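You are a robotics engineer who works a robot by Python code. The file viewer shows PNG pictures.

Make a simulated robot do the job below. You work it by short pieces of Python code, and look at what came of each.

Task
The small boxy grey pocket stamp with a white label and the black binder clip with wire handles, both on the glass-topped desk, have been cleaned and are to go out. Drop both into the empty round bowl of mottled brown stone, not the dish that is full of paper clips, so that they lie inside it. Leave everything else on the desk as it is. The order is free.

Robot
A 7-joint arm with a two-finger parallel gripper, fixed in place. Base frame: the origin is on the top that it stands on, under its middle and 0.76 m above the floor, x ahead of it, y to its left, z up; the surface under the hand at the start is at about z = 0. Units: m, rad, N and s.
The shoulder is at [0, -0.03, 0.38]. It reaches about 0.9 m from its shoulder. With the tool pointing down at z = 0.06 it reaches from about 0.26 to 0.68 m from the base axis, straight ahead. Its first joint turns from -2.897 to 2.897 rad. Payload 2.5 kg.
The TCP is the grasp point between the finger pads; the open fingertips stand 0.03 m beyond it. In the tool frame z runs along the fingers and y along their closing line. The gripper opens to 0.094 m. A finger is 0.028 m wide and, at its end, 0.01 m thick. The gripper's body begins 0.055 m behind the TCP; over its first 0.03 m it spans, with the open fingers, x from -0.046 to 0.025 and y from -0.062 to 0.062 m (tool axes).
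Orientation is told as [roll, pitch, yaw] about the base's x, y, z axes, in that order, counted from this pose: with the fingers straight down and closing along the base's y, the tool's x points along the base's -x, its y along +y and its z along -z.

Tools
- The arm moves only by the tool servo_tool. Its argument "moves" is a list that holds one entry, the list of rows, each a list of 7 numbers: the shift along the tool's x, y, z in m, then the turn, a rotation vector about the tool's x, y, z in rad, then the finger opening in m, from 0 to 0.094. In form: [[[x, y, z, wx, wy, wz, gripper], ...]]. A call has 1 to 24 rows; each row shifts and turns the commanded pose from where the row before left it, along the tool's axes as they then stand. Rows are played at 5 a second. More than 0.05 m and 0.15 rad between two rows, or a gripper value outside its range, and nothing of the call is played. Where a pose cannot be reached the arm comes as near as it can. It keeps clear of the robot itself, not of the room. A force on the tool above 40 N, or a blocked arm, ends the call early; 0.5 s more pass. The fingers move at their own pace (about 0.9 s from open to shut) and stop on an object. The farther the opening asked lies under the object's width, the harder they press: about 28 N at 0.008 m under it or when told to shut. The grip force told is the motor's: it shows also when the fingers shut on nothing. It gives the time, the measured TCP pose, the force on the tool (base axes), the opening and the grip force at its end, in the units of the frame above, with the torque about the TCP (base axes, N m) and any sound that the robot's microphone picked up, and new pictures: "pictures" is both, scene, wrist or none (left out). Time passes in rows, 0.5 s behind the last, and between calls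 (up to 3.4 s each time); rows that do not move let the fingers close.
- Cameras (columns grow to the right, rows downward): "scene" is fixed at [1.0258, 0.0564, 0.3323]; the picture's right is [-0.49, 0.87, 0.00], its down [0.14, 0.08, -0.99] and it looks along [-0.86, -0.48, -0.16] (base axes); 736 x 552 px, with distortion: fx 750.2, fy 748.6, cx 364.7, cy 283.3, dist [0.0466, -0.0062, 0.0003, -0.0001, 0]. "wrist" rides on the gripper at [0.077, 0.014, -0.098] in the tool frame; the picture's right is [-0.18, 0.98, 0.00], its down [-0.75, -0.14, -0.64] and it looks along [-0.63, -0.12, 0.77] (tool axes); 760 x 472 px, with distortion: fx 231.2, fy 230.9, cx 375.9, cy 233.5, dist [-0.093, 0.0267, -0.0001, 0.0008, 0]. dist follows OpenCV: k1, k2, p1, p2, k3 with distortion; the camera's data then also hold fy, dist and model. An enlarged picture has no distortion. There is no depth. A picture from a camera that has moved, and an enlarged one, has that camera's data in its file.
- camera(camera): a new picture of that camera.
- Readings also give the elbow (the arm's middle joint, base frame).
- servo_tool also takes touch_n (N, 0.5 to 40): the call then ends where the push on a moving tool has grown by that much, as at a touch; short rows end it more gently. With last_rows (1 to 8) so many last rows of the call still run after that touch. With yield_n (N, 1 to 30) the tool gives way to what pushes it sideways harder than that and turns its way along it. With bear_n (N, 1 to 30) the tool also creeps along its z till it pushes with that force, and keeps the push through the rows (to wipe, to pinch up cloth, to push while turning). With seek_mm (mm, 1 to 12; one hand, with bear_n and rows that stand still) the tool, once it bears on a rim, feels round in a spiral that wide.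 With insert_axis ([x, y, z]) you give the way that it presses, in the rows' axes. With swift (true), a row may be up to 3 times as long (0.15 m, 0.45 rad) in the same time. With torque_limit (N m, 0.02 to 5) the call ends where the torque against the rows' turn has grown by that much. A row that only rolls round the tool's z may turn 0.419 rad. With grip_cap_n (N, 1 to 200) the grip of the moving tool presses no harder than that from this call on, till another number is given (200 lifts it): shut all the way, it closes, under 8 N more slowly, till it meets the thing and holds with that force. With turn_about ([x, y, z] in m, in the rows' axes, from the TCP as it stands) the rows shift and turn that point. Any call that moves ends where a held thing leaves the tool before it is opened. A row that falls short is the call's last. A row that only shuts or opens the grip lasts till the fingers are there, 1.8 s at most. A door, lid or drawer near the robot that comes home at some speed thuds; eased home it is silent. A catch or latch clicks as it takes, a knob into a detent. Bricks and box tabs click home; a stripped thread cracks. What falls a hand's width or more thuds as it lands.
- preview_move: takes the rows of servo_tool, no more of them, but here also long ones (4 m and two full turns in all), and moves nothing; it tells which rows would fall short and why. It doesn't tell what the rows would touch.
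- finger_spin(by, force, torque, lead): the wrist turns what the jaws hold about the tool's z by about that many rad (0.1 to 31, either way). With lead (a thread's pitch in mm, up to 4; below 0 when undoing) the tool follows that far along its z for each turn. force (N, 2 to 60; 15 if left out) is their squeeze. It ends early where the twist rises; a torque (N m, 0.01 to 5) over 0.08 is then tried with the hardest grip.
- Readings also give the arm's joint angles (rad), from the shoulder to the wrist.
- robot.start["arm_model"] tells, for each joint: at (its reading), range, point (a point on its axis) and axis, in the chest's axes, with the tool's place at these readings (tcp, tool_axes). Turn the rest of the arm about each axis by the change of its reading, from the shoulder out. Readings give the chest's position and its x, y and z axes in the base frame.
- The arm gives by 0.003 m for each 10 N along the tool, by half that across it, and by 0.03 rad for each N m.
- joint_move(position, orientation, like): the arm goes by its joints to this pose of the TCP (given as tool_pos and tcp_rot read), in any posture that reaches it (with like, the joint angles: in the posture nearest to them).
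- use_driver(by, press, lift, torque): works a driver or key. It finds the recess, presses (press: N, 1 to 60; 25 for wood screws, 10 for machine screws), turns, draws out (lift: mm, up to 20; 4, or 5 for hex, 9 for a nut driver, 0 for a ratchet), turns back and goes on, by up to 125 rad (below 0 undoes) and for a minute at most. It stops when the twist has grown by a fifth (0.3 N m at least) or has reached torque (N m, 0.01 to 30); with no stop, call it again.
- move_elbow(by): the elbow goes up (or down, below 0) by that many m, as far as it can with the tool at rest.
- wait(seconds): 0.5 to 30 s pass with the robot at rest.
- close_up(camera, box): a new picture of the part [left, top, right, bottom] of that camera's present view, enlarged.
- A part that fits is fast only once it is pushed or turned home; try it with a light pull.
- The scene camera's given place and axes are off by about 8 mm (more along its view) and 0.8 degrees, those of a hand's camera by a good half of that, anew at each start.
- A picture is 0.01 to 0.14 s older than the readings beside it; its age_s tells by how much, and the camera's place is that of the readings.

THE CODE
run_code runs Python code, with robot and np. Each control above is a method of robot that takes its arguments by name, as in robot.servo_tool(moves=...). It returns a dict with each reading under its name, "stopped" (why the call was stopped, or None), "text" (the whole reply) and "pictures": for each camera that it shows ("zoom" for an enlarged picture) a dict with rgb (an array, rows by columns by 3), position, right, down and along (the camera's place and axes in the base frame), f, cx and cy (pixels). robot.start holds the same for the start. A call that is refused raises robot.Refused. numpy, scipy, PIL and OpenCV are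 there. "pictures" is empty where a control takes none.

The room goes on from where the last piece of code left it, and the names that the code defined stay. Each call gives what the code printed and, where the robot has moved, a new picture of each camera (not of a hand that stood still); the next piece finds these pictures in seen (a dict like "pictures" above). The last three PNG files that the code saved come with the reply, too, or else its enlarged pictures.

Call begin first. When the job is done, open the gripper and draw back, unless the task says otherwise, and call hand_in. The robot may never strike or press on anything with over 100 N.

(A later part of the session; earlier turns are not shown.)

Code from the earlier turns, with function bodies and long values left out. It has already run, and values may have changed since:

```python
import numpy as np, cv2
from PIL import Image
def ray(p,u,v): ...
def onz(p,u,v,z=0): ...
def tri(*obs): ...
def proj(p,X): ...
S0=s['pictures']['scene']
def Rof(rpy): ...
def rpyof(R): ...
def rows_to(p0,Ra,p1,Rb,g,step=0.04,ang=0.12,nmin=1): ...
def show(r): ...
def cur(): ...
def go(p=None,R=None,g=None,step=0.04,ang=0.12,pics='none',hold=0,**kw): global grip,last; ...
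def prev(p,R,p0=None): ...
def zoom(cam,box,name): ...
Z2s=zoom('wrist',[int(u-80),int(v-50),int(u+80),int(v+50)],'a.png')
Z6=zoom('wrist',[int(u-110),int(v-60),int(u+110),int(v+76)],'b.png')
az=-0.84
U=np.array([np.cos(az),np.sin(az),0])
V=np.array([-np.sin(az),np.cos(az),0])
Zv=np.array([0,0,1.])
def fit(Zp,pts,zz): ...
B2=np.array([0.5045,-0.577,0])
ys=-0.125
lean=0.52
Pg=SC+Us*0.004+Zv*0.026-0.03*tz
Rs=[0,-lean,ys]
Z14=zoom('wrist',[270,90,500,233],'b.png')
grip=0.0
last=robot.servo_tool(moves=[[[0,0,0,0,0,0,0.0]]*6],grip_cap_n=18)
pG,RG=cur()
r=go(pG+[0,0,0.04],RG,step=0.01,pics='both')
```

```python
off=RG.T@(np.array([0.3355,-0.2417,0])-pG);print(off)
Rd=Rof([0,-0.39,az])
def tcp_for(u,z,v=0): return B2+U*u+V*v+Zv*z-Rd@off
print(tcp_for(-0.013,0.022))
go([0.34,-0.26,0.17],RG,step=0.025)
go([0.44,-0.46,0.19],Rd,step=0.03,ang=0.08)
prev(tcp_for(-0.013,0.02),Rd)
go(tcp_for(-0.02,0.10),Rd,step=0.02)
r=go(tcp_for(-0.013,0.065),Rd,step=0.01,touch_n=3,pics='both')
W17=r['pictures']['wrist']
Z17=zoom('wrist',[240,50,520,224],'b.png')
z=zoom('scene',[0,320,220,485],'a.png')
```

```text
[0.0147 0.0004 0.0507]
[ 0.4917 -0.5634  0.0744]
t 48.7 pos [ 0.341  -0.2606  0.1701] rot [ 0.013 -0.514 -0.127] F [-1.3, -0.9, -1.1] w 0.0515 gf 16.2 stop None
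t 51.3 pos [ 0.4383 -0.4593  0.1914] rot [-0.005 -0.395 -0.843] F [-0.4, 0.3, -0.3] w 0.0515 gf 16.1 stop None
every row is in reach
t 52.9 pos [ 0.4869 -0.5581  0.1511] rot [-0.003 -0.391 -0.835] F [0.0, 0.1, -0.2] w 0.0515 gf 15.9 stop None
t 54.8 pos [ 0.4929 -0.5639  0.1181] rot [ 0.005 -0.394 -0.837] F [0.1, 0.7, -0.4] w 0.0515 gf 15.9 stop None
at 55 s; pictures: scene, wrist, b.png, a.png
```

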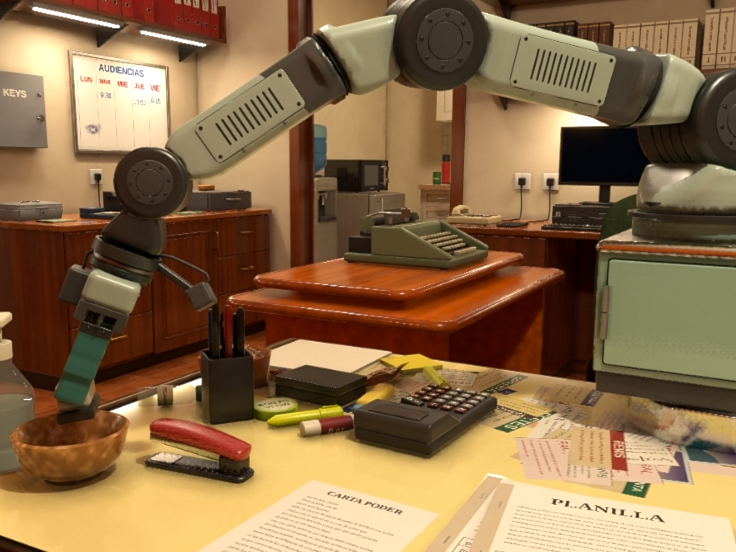

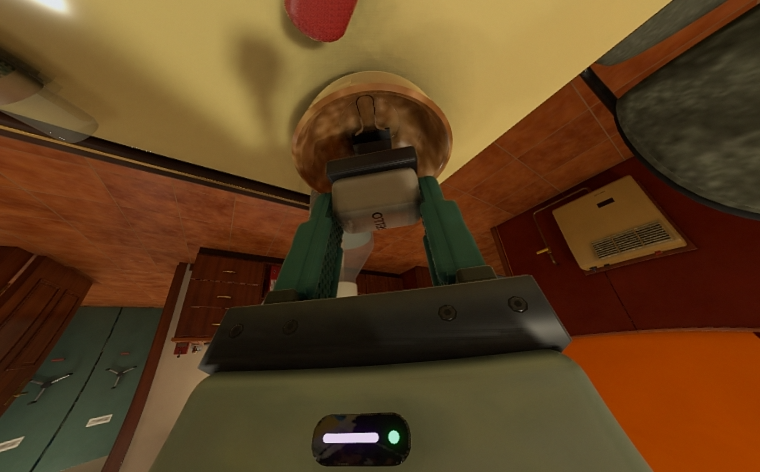

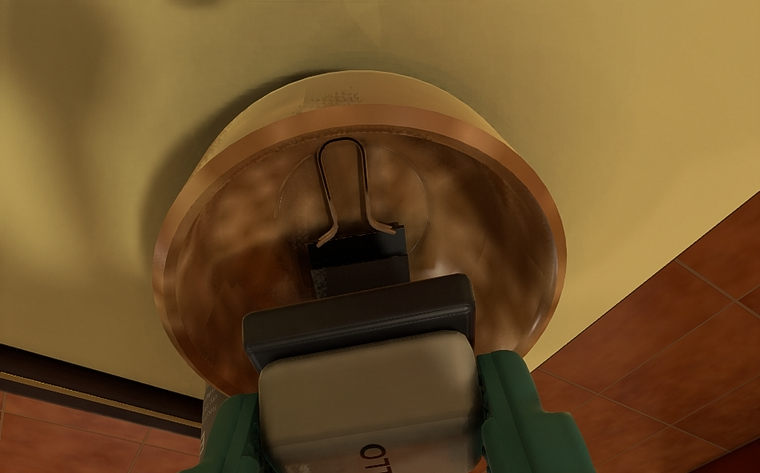

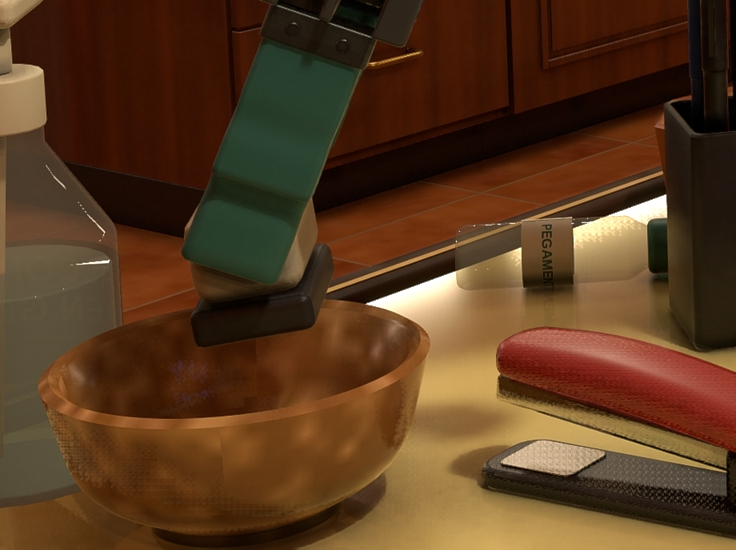

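```python
r=go(tcp_for(-0.013,0.036),Rd,step=0.005,touch_n=2.5)
r=go(tcp_for(-0.013,0.026),Rd,step=0.002,touch_n=2,pics='both')
Z18=zoom('wrist',[240,70,520,244],'b.png')
z=zoom('scene',[0,390,160,510],'a.png')
```

```text
t 56.5 pos [ 0.4916 -0.5637  0.0894] rot [-0.002 -0.383 -0.843] F [0.3, 0.3, -1.1] w 0.0515 gf 15.8 stop None
t 58.1 pos [ 0.4926 -0.5608  0.0772] rot [ 0.005 -0.392 -0.846] F [-1.0, 1.5, -0.7] w 0.0515 gf 16.0 stop None
at 58 s; pictures: scene, wrist, b.png, a.png
```

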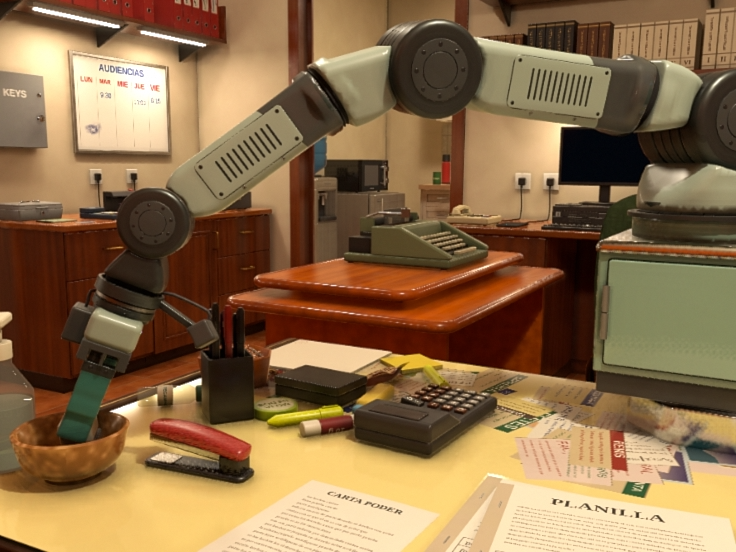

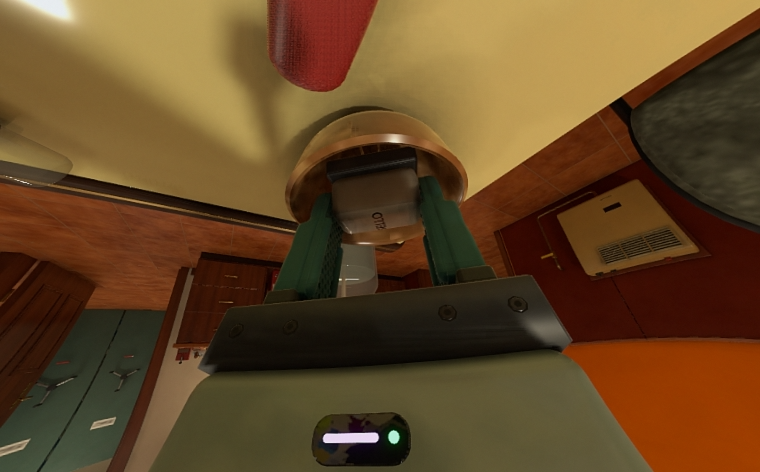

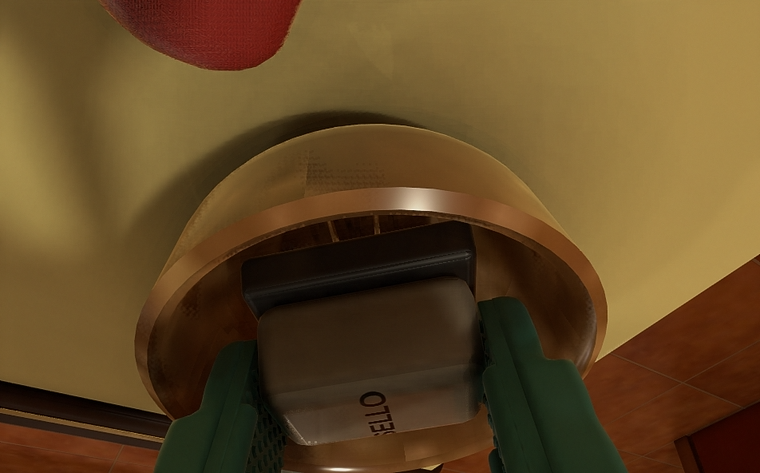

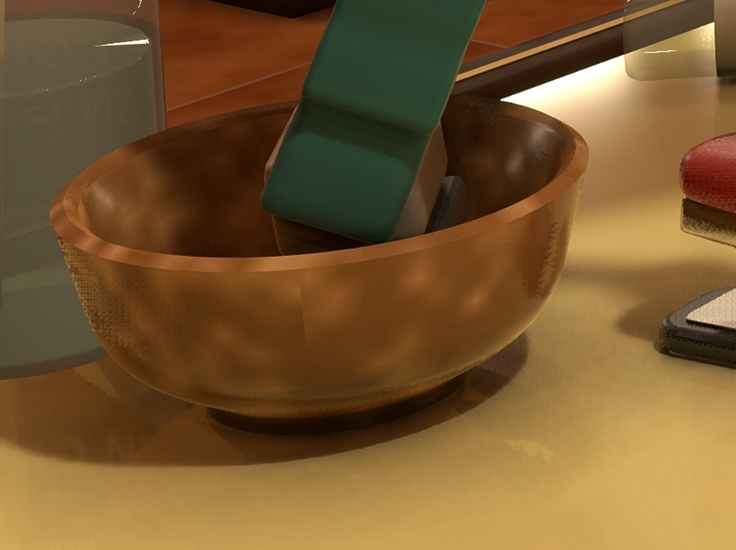

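```python
r=go(tcp_for(-0.011,0.021),Rd,step=0.001,touch_n=2,pics='both')
p,R=cur();X=p+R@off-B2;print(X@U,X@V,X[2])
Z18=zoom('wrist',[240,70,520,244],'b.png')
z=zoom('scene',[0,390,160,510],'a.png')
```

```text
t 59.7 pos [ 0.4924 -0.5657  0.0732] rot [-0.005 -0.39  -0.832] F [0.2, -0.4, -0.9] w 0.0515 gf 15.6 stop None
-0.010820105299118822 -0.0012725040611842973 0.020749686082516747
at 60 s; pictures: scene, wrist, b.png, a.png
```

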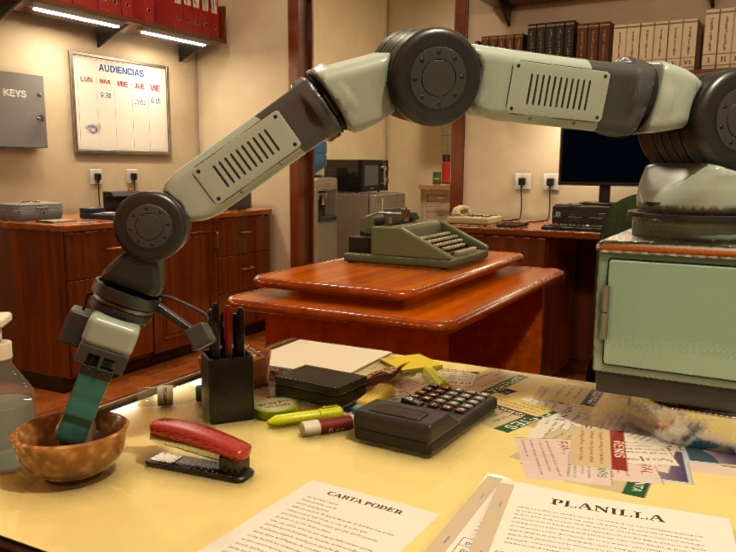

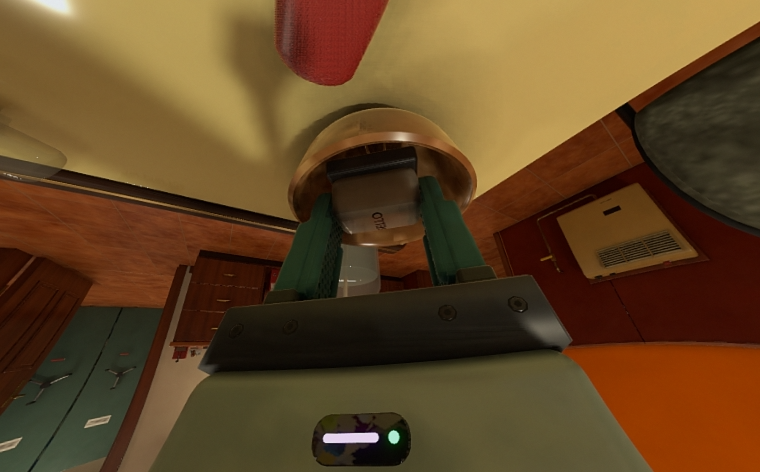

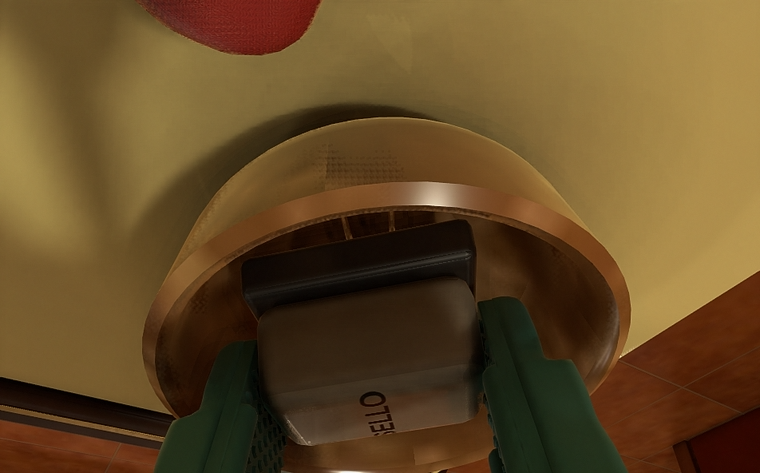

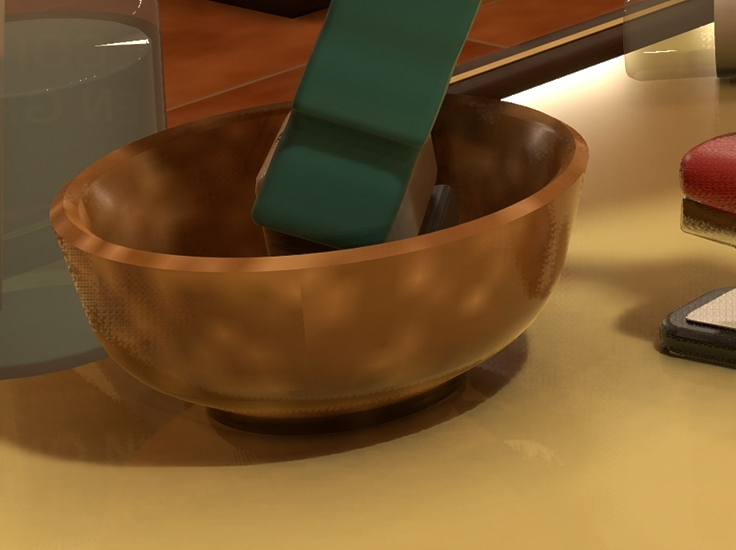

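```python
grip=0.060
last=robot.servo_tool(moves=[[[0,0,0,0,0,0,grip]]*5]);show(last)
z=zoom('scene',[0,390,160,510],'c.png')
p,R=cur()
r=go(p+Zv*0.05-U*0.005,Rd,step=0.006,pics='both')
Z19=zoom('wrist',[240,40,520,214],'b.png')
z=zoom('scene',[0,390,160,510],'a.png')
```

```text
t 61.1 pos [ 0.4925 -0.5657  0.0733] rot [-0.005 -0.39  -0.834] F [-0.8, 0.0, 0.4] w 0.0605 gf 0.0 stop None
t 63.3 pos [ 0.489  -0.563   0.1237] rot [ 0.006 -0.393 -0.844] F [0.3, 0.3, 0.8] w 0.0605 gf 0.1 stop None
at 63 s; pictures: scene, wrist, c.png, b.png, a.png
```

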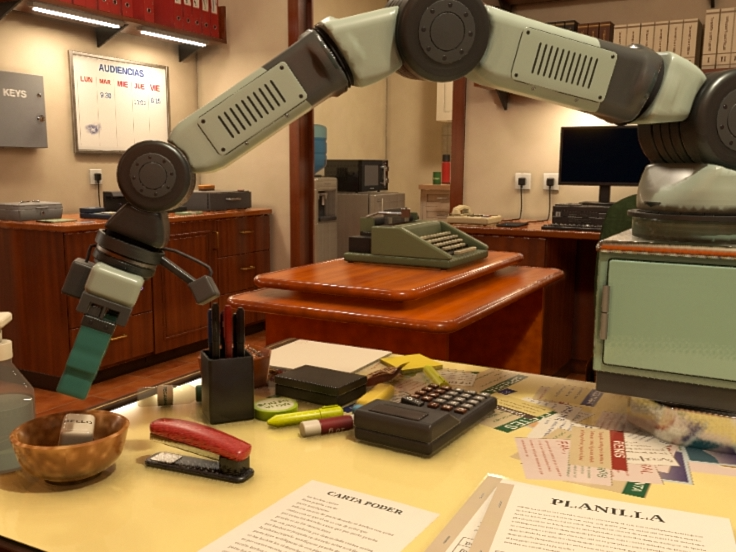

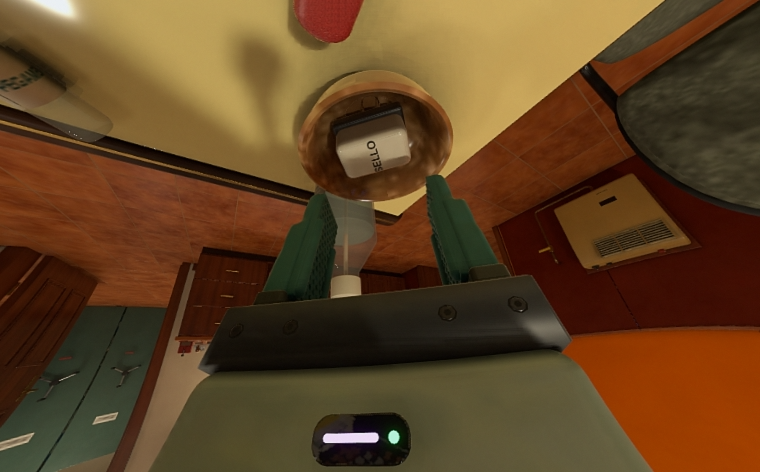

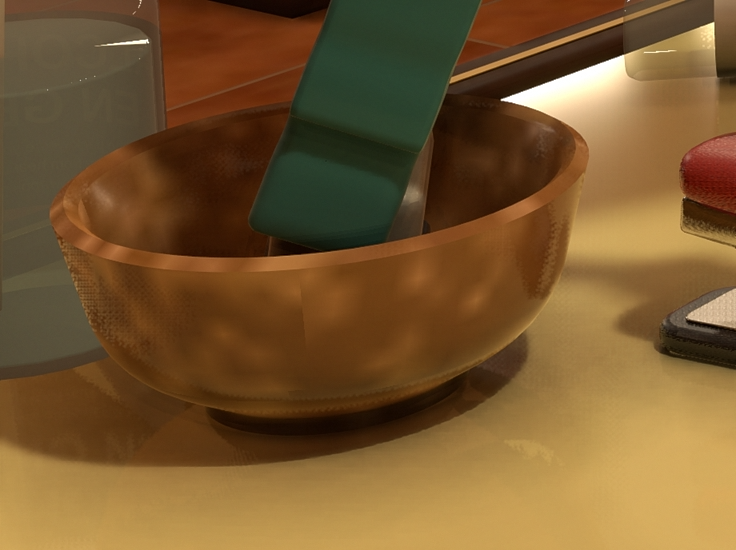

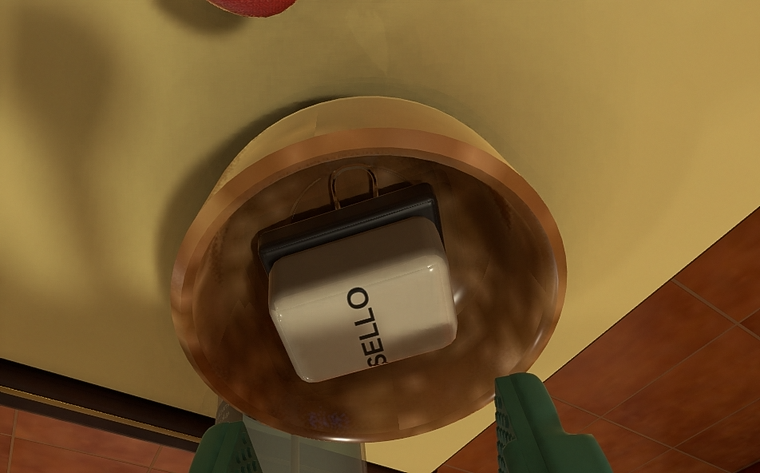

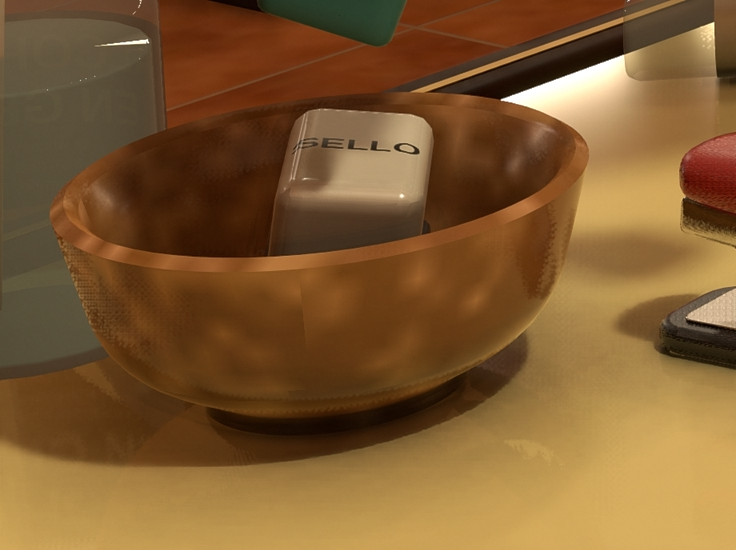

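```python
r=go([0.48,-0.535,0.24],[0,-0.25,az],step=0.02,pics='wrist')
u,v=proj(r['pictures']['wrist'],B2+Zv*0.03)[0]
Z20=zoom('wrist',[int(u-70),int(v-40),int(u+70),int(v+47)],'c.png')
go([0.40,-0.28,0.32],[0,0,-0.2],g=0.094)
r=go([0.40,0.10,0.34],[0,0.3,0.4],pics='both')
```

```text
t 65.0 pos [ 0.4806 -0.534   0.2414] rot [-0.001 -0.252 -0.843] F [0.2, 0.5, -0.1] w 0.0605 gf 0.1 stop None
t 66.8 pos [ 0.3985 -0.2801  0.3186] rot [ 0.001  0.007 -0.201] F [0.6, 0.0, -0.5] w 0.0939 gf 0.0 stop None
t 69.3 pos [0.4012 0.1016 0.343 ] rot [0.    0.301 0.398] F [-0.1, 0.5, 0.3] w 0.0939 gf 0.0 stop None
at 69 s; pictures: scene, wrist, c.png
```

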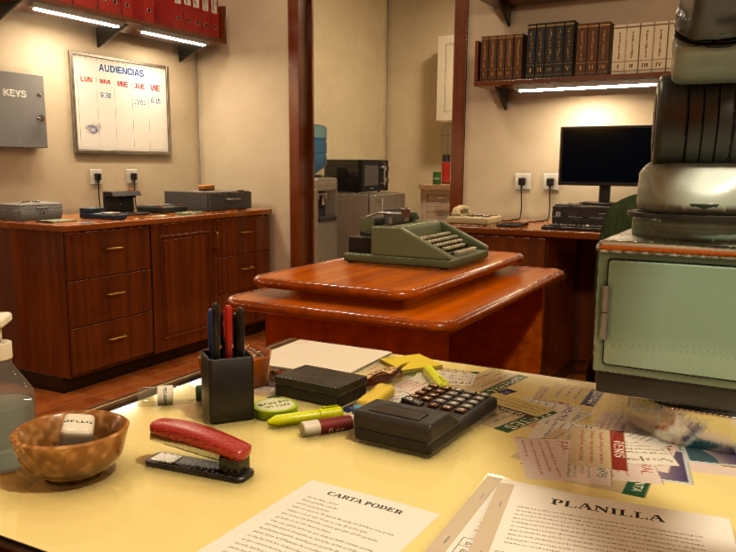

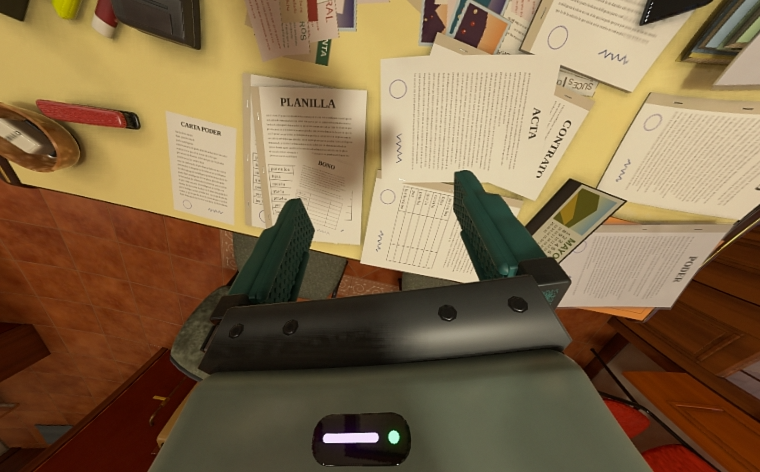

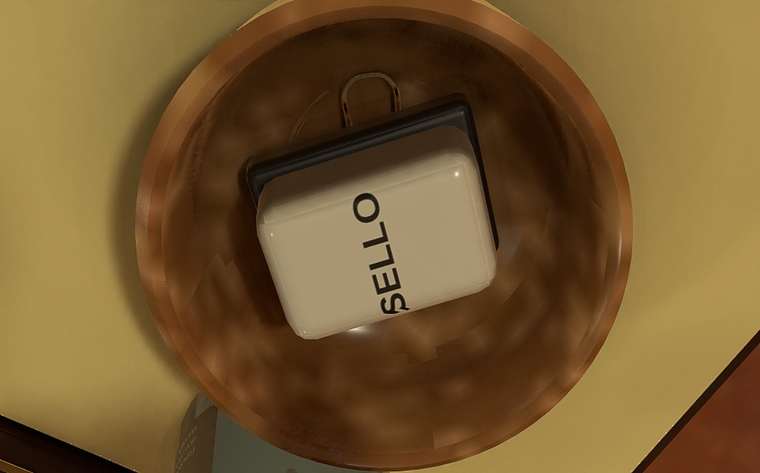

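```python
r=go([0.28,0.26,0.38],[0,0.35,1.0],pics='wrist')
Image.fromarray(r['pictures']['wrist']['rgb']).resize((1140,708)).save('c.png')
go([0.42,0.0,0.36],[0,0.1,0.2])
r=go([0.375,-0.2545,0.3066],[0,0,0],pics='both')
last=robot.wait(seconds=2);show(last)
z=zoom('scene',[0,390,160,510],'a.png')
a=S0['rgb'].astype(int);b=r['pictures']['scene']['rgb'].astype(int)
Image.fromarray(np.clip(np.abs(a-b)*3,0,255).astype('uint8')).save('b.png')
```

```text
t 70.9 pos [0.2797 0.2552 0.3782] rot [-0.004  0.352  1.005] F [0.0, -0.4, -0.2] w 0.0939 gf 0.0 stop None
t 73.0 pos [ 0.4182 -0.0004  0.3577] rot [0.004 0.097 0.195] F [0.4, 0.1, -0.2] w 0.0939 gf 0.0 stop None
t 75.0 pos [ 0.3767 -0.2543  0.3088] rot [0.002 0.004 0.003] F [0.1, -0.5, -1.0] w 0.0939 gf 0.2 stop None
t 77.0 pos [ 0.3768 -0.2538  0.3088] rot [0.002 0.004 0.003] F [-1.1, 0.5, 0.4] w 0.0939 gf 0.1 stop None
at 77 s; pictures: scene, wrist, c.png, a.png, b.png
```

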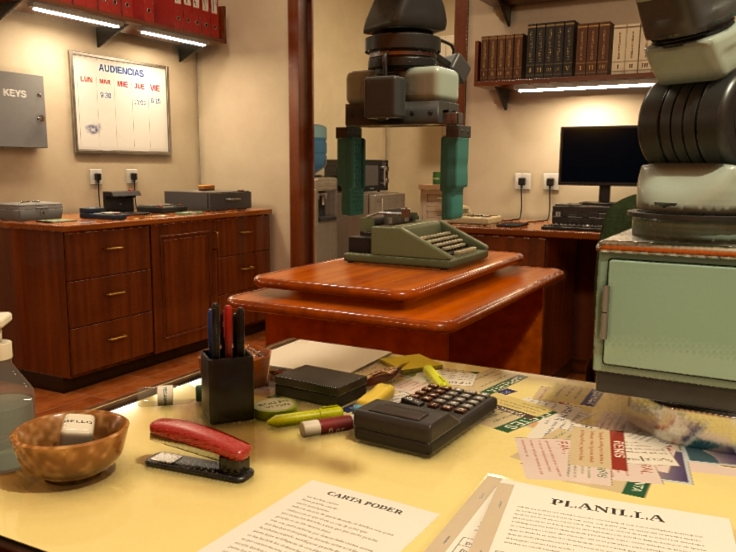

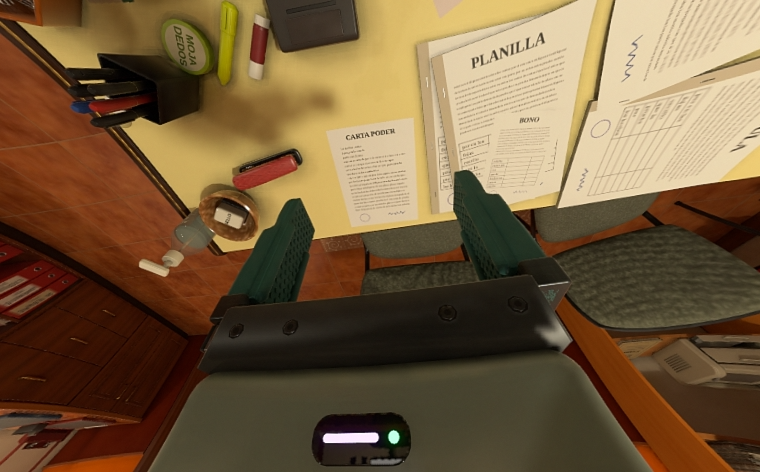

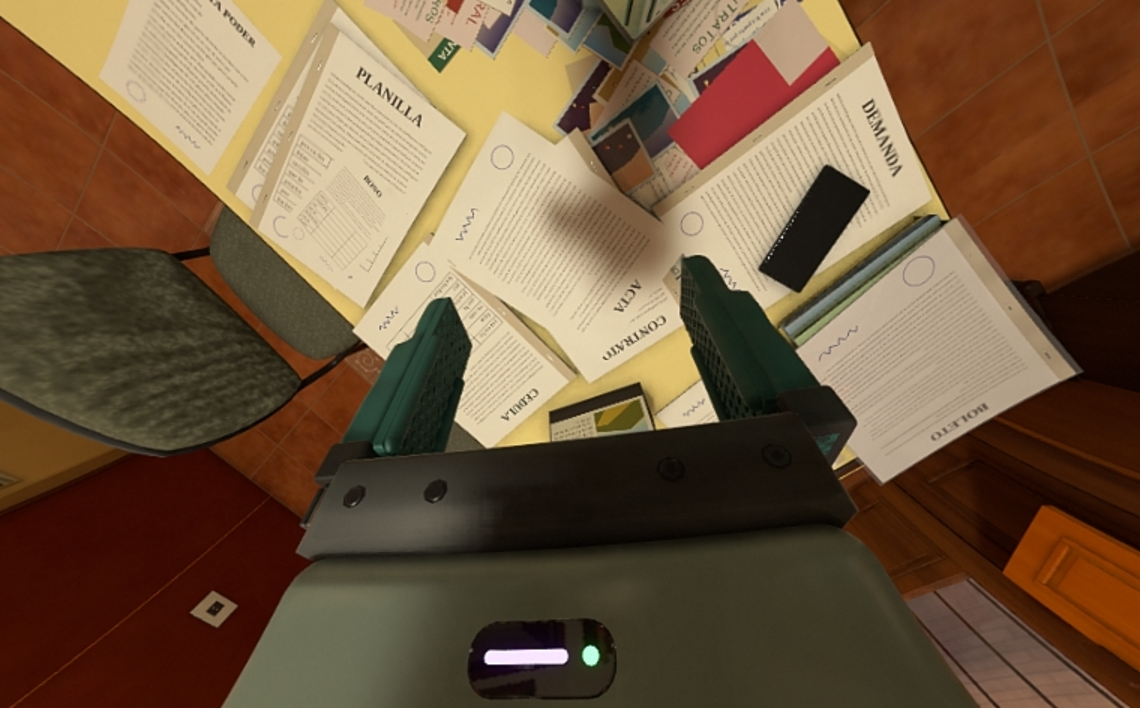

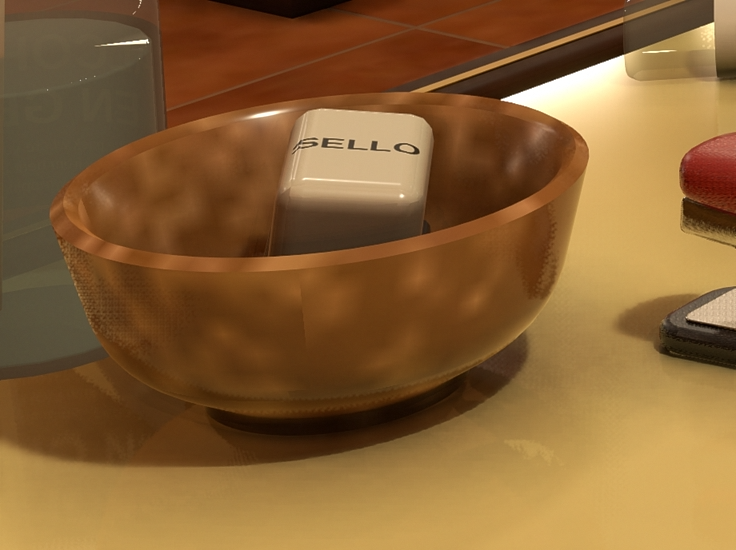

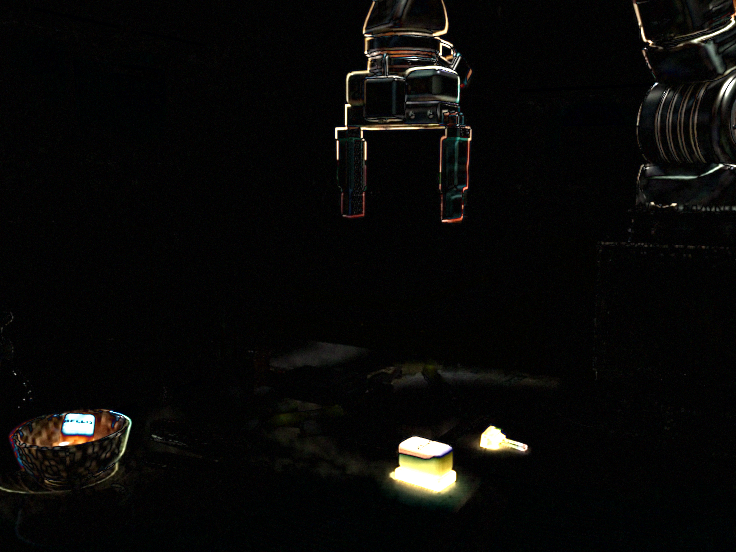

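Request:
hand_in()

```text
Handed in.
```

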